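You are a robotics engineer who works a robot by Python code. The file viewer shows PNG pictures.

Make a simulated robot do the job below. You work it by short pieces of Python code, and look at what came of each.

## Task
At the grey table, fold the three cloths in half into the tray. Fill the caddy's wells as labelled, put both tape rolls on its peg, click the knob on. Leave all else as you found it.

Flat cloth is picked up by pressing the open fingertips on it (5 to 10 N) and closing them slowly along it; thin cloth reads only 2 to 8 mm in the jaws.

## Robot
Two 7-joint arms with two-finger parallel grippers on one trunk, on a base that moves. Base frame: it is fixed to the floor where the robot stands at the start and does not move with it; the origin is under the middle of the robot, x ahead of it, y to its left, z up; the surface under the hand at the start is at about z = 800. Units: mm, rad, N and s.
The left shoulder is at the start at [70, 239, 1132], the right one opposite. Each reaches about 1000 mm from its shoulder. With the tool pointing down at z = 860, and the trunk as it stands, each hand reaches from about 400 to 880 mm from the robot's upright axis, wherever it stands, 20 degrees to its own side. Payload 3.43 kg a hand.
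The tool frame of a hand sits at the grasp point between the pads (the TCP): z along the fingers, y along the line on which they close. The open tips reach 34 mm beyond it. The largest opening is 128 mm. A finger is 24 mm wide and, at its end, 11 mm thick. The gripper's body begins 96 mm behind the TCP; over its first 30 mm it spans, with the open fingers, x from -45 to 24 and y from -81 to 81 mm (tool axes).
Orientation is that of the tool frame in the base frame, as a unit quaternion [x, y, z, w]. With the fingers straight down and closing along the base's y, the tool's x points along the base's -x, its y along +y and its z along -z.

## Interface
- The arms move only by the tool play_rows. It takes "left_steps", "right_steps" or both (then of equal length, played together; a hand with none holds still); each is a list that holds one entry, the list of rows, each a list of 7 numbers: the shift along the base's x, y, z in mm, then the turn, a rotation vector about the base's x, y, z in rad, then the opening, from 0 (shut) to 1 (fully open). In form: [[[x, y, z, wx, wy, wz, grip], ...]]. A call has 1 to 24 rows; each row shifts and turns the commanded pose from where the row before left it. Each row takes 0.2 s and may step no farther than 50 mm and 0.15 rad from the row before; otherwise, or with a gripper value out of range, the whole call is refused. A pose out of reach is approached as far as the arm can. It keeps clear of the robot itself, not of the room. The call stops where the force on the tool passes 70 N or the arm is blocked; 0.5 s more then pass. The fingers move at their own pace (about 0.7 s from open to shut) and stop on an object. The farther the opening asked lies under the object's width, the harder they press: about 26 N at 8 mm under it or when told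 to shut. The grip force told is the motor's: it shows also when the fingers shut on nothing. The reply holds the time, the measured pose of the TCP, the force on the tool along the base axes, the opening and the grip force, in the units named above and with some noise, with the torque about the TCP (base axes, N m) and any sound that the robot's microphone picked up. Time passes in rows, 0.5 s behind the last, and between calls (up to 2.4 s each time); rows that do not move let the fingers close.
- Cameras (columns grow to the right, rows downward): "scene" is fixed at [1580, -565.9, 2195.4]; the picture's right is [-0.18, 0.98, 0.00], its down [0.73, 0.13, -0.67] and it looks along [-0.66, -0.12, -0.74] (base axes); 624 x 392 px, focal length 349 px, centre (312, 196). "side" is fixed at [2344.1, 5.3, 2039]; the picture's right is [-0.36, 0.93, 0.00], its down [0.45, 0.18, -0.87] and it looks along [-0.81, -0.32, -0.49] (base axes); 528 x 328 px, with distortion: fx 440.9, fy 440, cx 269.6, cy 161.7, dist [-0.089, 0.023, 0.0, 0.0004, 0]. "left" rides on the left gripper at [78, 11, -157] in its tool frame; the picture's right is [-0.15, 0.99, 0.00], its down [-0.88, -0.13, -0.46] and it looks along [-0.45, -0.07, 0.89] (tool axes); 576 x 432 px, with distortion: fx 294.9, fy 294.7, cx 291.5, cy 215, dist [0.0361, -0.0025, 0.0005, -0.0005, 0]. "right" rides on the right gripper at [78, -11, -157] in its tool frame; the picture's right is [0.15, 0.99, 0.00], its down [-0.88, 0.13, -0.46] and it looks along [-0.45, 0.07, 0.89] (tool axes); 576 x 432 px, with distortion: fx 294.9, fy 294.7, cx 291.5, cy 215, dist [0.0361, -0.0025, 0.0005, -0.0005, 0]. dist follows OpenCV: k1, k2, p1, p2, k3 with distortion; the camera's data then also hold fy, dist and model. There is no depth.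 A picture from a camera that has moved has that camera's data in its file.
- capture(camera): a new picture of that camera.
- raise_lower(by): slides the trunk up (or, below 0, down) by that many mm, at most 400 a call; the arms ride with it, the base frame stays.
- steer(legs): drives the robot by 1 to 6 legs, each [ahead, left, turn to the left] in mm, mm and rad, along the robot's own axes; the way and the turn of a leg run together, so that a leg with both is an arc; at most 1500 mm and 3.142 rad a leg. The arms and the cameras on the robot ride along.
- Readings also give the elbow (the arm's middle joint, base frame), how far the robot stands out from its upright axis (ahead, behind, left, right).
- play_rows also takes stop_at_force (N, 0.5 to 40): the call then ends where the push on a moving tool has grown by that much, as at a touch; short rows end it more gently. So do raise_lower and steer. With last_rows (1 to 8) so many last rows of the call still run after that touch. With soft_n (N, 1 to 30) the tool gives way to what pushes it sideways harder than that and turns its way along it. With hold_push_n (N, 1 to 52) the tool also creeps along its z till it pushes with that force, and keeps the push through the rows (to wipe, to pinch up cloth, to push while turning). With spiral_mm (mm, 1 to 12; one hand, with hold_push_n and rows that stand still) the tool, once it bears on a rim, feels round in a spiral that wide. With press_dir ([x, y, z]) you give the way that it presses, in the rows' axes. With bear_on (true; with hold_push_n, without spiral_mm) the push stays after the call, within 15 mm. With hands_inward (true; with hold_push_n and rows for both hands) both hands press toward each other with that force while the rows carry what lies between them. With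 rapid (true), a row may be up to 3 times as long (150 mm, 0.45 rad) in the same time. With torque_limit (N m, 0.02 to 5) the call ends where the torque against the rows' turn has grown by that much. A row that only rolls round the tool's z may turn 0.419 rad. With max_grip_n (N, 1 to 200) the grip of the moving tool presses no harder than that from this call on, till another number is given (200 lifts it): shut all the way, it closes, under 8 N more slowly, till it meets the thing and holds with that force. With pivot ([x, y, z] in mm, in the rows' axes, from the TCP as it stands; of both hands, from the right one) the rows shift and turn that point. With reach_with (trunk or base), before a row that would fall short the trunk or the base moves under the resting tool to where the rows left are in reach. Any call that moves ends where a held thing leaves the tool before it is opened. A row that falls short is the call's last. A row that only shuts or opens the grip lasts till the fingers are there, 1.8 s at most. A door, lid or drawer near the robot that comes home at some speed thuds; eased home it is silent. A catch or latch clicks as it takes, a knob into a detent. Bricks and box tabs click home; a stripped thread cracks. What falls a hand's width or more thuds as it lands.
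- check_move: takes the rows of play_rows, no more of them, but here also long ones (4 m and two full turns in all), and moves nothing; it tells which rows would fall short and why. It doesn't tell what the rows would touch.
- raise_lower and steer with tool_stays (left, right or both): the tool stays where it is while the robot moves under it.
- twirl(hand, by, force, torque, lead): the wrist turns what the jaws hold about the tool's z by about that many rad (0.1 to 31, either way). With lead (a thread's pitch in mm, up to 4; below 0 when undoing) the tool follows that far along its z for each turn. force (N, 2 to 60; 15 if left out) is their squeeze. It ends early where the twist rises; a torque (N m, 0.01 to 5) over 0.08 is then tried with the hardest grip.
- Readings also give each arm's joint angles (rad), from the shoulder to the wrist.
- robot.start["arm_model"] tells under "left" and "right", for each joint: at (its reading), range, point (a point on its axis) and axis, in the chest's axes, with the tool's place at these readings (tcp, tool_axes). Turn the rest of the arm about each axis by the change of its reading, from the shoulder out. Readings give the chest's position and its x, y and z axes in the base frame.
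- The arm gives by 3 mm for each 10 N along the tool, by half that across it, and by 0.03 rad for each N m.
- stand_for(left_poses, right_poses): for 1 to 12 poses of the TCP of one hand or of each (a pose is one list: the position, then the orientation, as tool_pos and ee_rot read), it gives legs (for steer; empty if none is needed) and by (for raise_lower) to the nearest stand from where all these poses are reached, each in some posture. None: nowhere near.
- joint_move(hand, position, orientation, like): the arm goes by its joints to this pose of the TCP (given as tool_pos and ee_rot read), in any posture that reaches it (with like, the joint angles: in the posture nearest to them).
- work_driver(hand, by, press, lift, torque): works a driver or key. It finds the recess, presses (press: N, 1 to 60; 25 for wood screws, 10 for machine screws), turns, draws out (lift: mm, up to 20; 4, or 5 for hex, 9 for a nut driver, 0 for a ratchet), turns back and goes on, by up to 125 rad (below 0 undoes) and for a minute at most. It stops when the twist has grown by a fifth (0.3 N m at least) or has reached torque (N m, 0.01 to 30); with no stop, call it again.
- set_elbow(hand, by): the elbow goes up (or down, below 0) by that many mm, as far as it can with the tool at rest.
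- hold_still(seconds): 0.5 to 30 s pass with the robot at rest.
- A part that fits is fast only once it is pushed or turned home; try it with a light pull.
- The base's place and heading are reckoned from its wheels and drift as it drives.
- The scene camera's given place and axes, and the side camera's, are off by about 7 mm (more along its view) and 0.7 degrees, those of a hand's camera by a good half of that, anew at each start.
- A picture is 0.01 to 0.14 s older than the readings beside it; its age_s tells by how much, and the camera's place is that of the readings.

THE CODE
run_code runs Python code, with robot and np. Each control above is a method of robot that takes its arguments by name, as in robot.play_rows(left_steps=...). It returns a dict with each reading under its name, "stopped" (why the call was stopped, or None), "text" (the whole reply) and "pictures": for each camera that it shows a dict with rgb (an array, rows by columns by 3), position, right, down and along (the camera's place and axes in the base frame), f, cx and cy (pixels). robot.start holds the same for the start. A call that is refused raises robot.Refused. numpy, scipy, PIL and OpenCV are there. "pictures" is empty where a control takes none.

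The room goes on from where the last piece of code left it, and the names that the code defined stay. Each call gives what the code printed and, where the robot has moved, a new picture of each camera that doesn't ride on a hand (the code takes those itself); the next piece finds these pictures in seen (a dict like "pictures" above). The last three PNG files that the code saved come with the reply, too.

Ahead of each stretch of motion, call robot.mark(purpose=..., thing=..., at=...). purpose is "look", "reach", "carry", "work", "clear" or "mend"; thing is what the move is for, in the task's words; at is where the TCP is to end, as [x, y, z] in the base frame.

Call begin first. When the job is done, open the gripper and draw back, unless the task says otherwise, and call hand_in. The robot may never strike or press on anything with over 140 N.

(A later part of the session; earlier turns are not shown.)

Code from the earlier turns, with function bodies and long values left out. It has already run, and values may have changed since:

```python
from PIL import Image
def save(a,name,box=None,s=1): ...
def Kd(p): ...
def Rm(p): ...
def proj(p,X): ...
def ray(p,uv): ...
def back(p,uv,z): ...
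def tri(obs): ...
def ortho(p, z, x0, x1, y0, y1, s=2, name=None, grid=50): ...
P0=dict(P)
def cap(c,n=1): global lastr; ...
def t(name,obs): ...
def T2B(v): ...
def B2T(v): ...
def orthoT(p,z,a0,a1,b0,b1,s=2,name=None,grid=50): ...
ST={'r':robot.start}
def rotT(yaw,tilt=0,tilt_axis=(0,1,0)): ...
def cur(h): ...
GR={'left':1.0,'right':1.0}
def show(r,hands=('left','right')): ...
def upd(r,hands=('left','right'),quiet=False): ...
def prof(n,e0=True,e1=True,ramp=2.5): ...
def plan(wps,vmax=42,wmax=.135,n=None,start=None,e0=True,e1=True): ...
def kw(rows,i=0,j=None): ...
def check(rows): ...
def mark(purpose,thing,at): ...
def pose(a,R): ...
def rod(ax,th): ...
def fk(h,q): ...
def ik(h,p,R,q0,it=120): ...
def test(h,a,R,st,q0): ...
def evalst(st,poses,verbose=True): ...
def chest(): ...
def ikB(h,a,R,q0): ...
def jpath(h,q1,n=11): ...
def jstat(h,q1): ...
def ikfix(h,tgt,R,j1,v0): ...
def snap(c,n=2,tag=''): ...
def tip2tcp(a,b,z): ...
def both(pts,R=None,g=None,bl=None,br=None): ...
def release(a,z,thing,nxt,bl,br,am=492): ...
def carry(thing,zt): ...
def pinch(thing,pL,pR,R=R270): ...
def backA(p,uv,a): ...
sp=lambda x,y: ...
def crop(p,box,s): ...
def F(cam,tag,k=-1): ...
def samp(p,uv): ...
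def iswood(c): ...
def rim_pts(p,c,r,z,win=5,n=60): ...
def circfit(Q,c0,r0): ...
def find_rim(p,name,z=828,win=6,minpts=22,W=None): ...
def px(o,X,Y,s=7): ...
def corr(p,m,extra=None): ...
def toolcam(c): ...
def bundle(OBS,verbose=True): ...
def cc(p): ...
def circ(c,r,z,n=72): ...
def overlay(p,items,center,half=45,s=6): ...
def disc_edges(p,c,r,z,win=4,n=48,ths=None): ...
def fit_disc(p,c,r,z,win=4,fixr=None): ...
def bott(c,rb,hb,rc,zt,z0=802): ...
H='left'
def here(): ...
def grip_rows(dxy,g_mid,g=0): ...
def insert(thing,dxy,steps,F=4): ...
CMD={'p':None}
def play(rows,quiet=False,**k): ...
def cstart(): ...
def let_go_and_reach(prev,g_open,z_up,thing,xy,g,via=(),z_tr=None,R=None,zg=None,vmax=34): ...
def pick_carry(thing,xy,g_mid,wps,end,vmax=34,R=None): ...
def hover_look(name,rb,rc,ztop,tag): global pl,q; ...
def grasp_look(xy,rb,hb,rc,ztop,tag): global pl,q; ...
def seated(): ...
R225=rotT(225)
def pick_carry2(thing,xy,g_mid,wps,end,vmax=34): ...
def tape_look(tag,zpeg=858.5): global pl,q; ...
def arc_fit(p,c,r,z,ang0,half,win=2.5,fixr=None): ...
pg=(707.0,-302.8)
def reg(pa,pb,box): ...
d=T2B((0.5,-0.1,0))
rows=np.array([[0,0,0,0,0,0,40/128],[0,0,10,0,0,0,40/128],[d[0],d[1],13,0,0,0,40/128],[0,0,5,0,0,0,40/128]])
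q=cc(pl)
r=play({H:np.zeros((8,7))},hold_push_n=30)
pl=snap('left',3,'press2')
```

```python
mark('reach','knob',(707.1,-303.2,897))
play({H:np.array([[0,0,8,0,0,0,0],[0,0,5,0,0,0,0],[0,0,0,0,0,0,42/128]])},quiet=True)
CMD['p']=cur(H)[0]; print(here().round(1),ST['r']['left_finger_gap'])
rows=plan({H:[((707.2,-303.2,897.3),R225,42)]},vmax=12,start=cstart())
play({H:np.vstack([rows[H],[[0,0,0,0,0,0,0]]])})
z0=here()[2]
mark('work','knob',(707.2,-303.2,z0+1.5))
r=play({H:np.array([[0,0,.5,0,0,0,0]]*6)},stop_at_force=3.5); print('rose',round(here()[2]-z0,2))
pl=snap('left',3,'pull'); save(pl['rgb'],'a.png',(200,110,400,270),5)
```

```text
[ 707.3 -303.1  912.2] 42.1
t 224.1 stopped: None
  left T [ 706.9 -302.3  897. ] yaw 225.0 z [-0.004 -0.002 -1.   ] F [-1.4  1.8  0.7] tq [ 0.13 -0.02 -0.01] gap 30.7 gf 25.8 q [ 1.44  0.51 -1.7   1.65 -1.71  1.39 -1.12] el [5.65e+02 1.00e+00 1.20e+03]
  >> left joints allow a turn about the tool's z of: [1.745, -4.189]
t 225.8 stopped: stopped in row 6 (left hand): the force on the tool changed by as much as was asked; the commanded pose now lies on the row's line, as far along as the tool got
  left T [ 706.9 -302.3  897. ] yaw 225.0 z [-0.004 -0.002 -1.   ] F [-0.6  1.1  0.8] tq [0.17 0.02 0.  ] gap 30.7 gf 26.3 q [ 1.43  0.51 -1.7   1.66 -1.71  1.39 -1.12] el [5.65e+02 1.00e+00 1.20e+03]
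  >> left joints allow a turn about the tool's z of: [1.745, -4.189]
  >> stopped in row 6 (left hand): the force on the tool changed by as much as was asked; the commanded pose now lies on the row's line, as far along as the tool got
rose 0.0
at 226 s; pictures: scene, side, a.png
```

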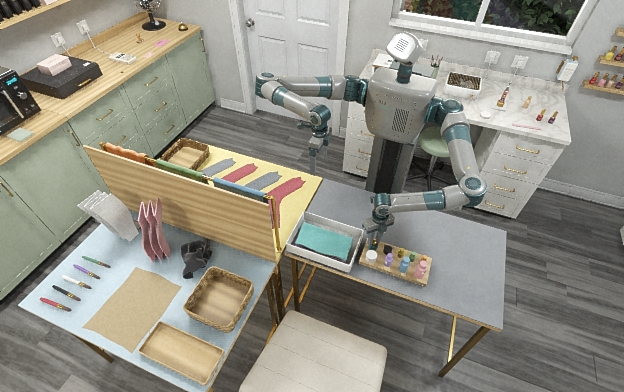

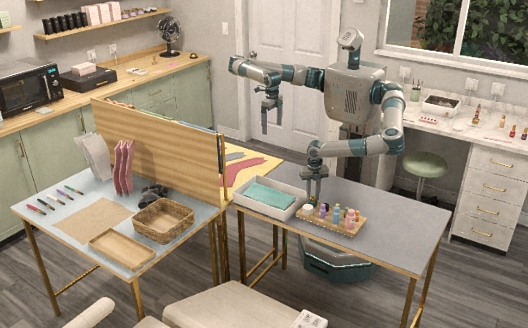

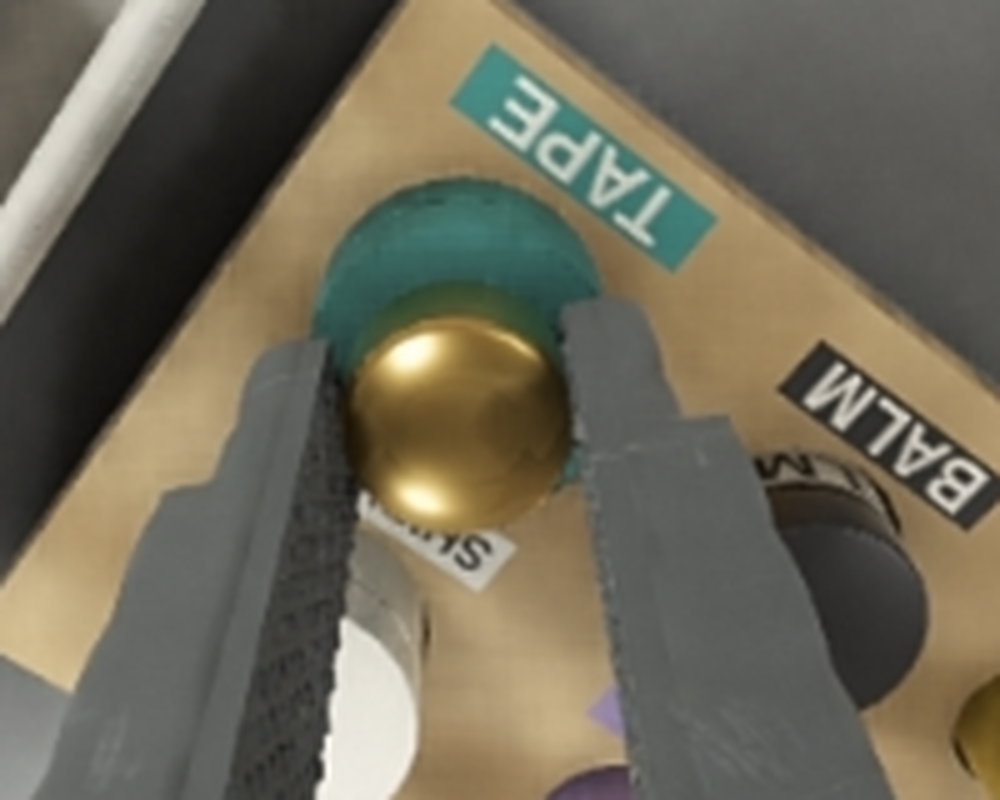

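```python
mark('clear','knob',(590,-260,1040))
CMD['p']=cur(H)[0]; t0=here(); GR[H]=44/128
rows=plan({H:[((t0[0],t0[1],935),R225,44),((680,-293,990),R225,80),((590,-260,1040),R225,128)]},vmax=32,start=cstart())
play({H:np.vstack([[[0,0,0,0,0,0,44/128]],rows[H]])})
pl=snap('left',4,'final'); pr=snap('right',4,'final'); ps=cap('scene',8); pd=cap('side',8)
save(np.hstack([pl['rgb'],pr['rgb']]),'a.png',None,1.45)
A=crop(ps,(270,165,530,345),3.2); B=crop(P0['scene'],(270,165,530,345),3.2); Image.fromarray(np.hstack([A,B])).save('b.png')
save(pd['rgb'],'c.png',(225,160,400,255),8)
```

```text
t 228.8 stopped: None
  left T [ 590.3 -260.3 1040. ] yaw 225.1 z [ 0.004  0.005 -1.   ] F [1.  0.2 0.9] tq [-0.02  0.16  0.01] gap 127.7 gf 0.0 q [ 1.64  0.7  -1.6   2.14 -1.52  1.56 -0.84] el [ 533.   74. 1281.]
  >> left joints allow a turn about the tool's z of: [2.094, -3.84]
at 229 s; pictures: scene, side, a.png, b.png, c.png
```

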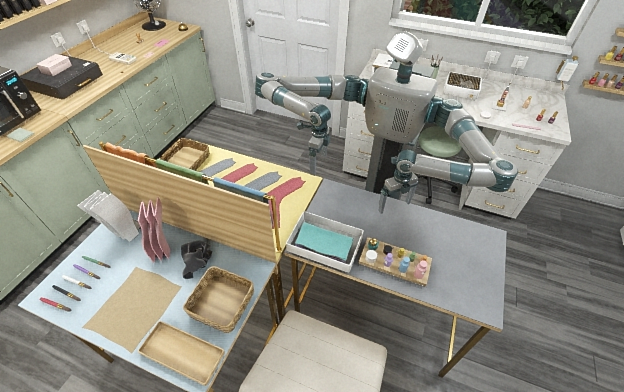

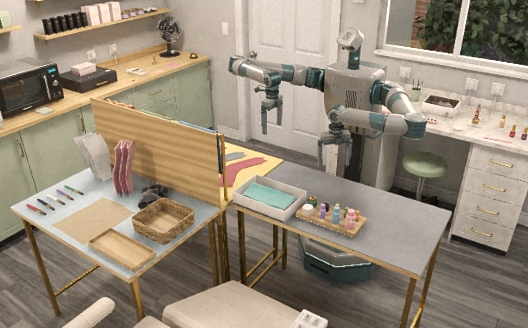

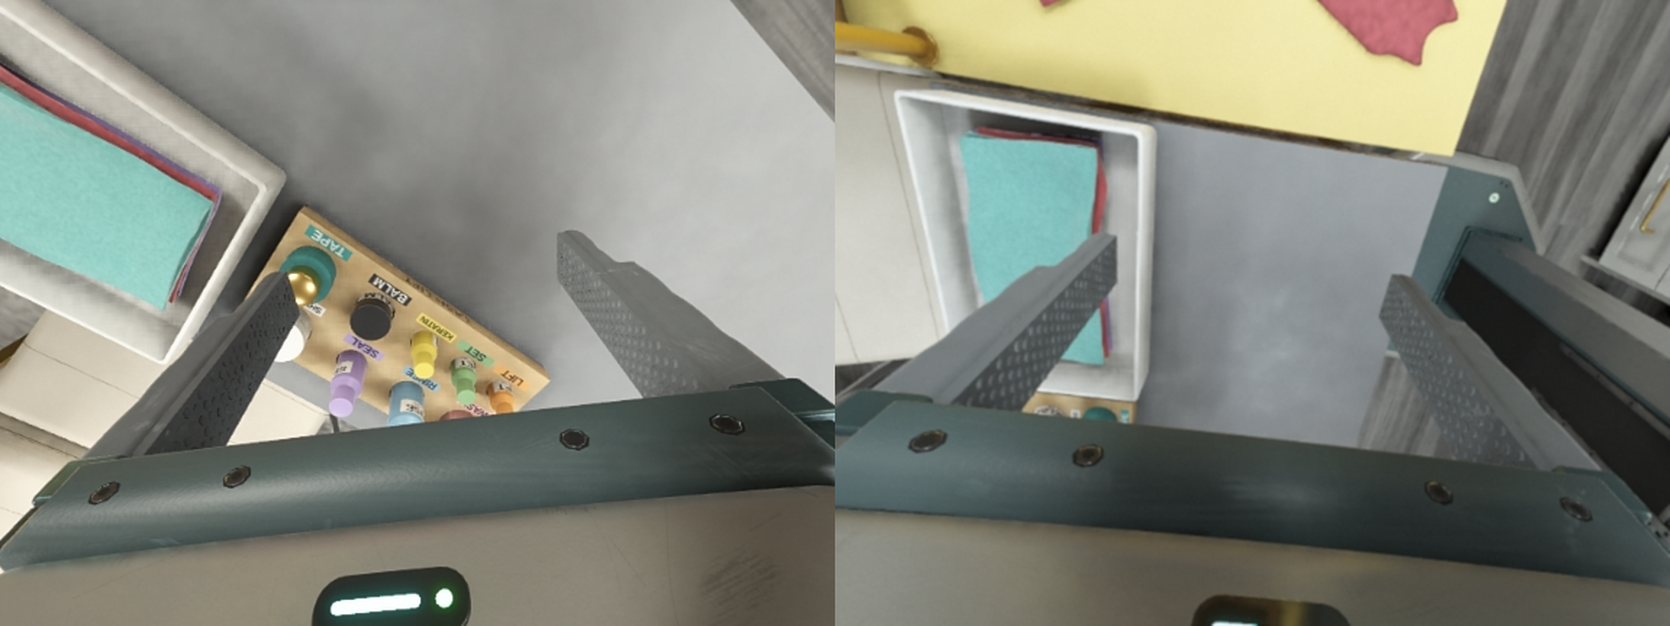

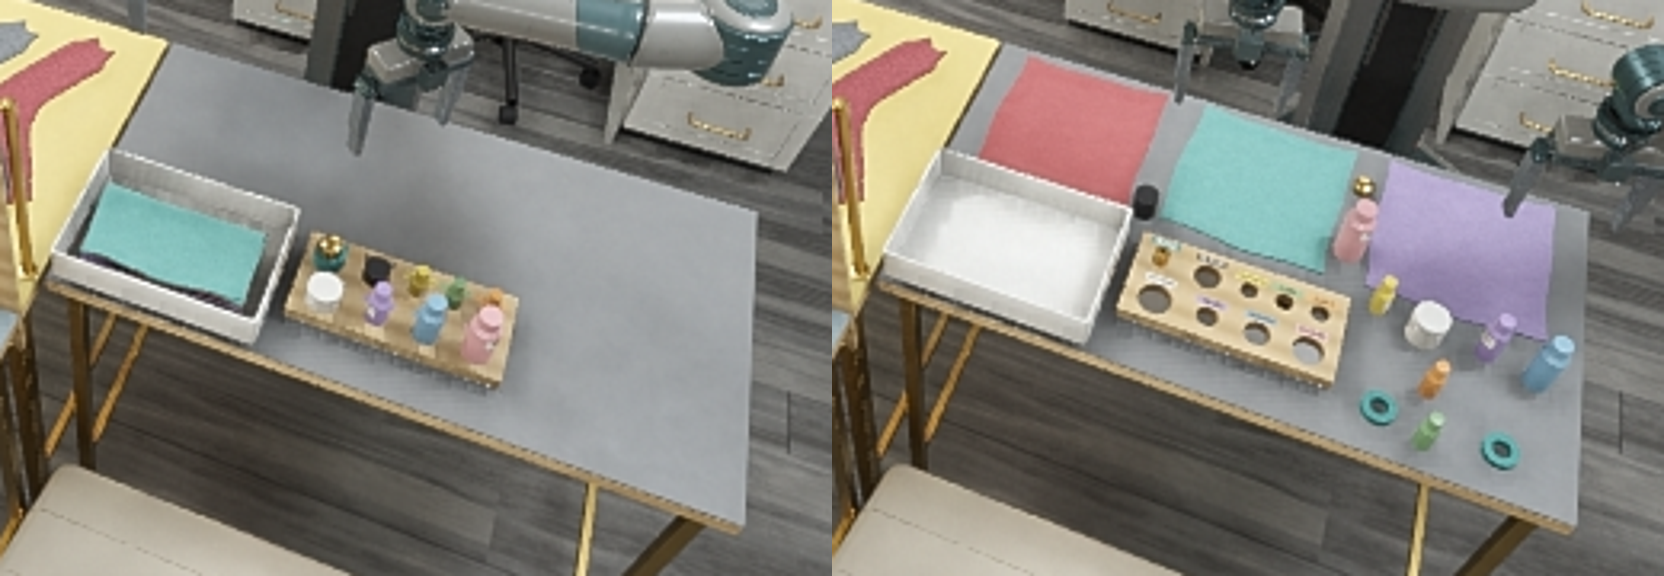

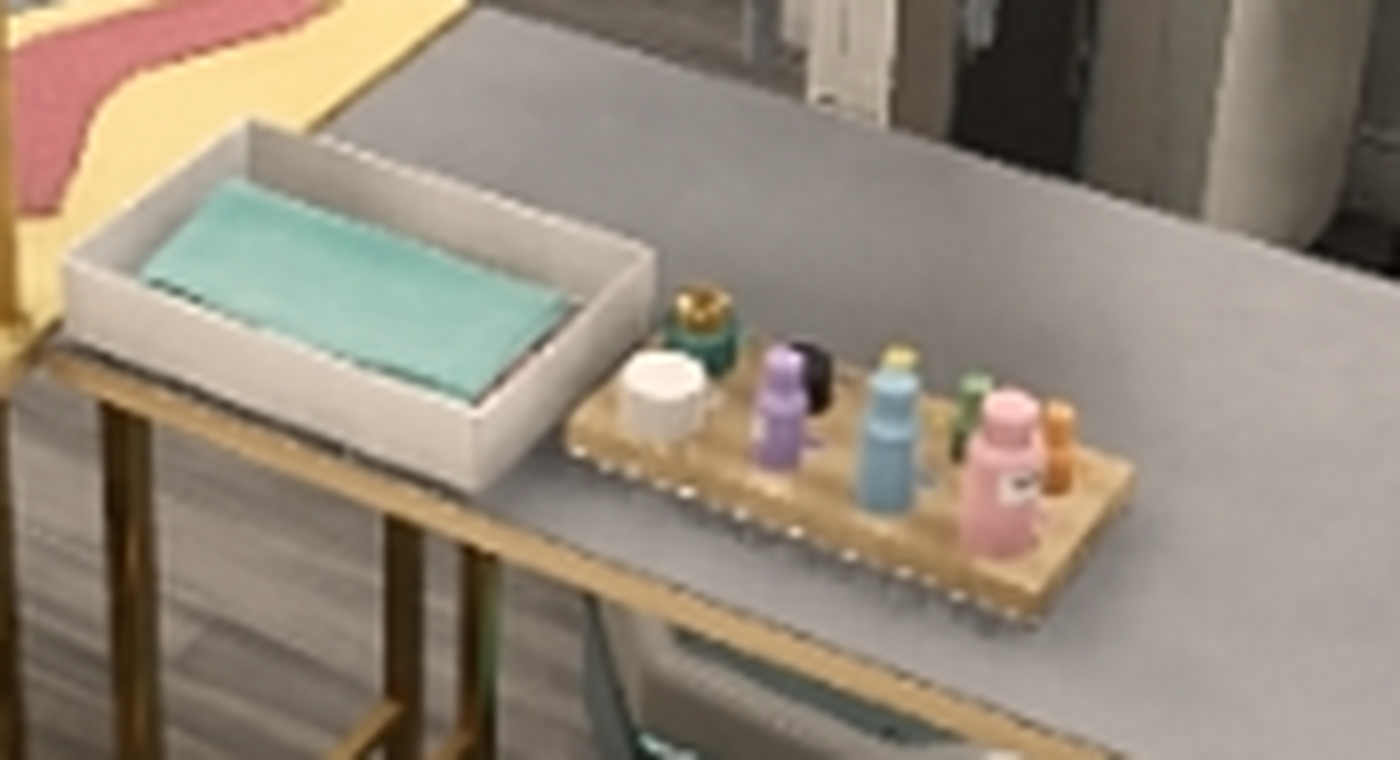

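Request:
hand_in()

```text
Handed in.
```

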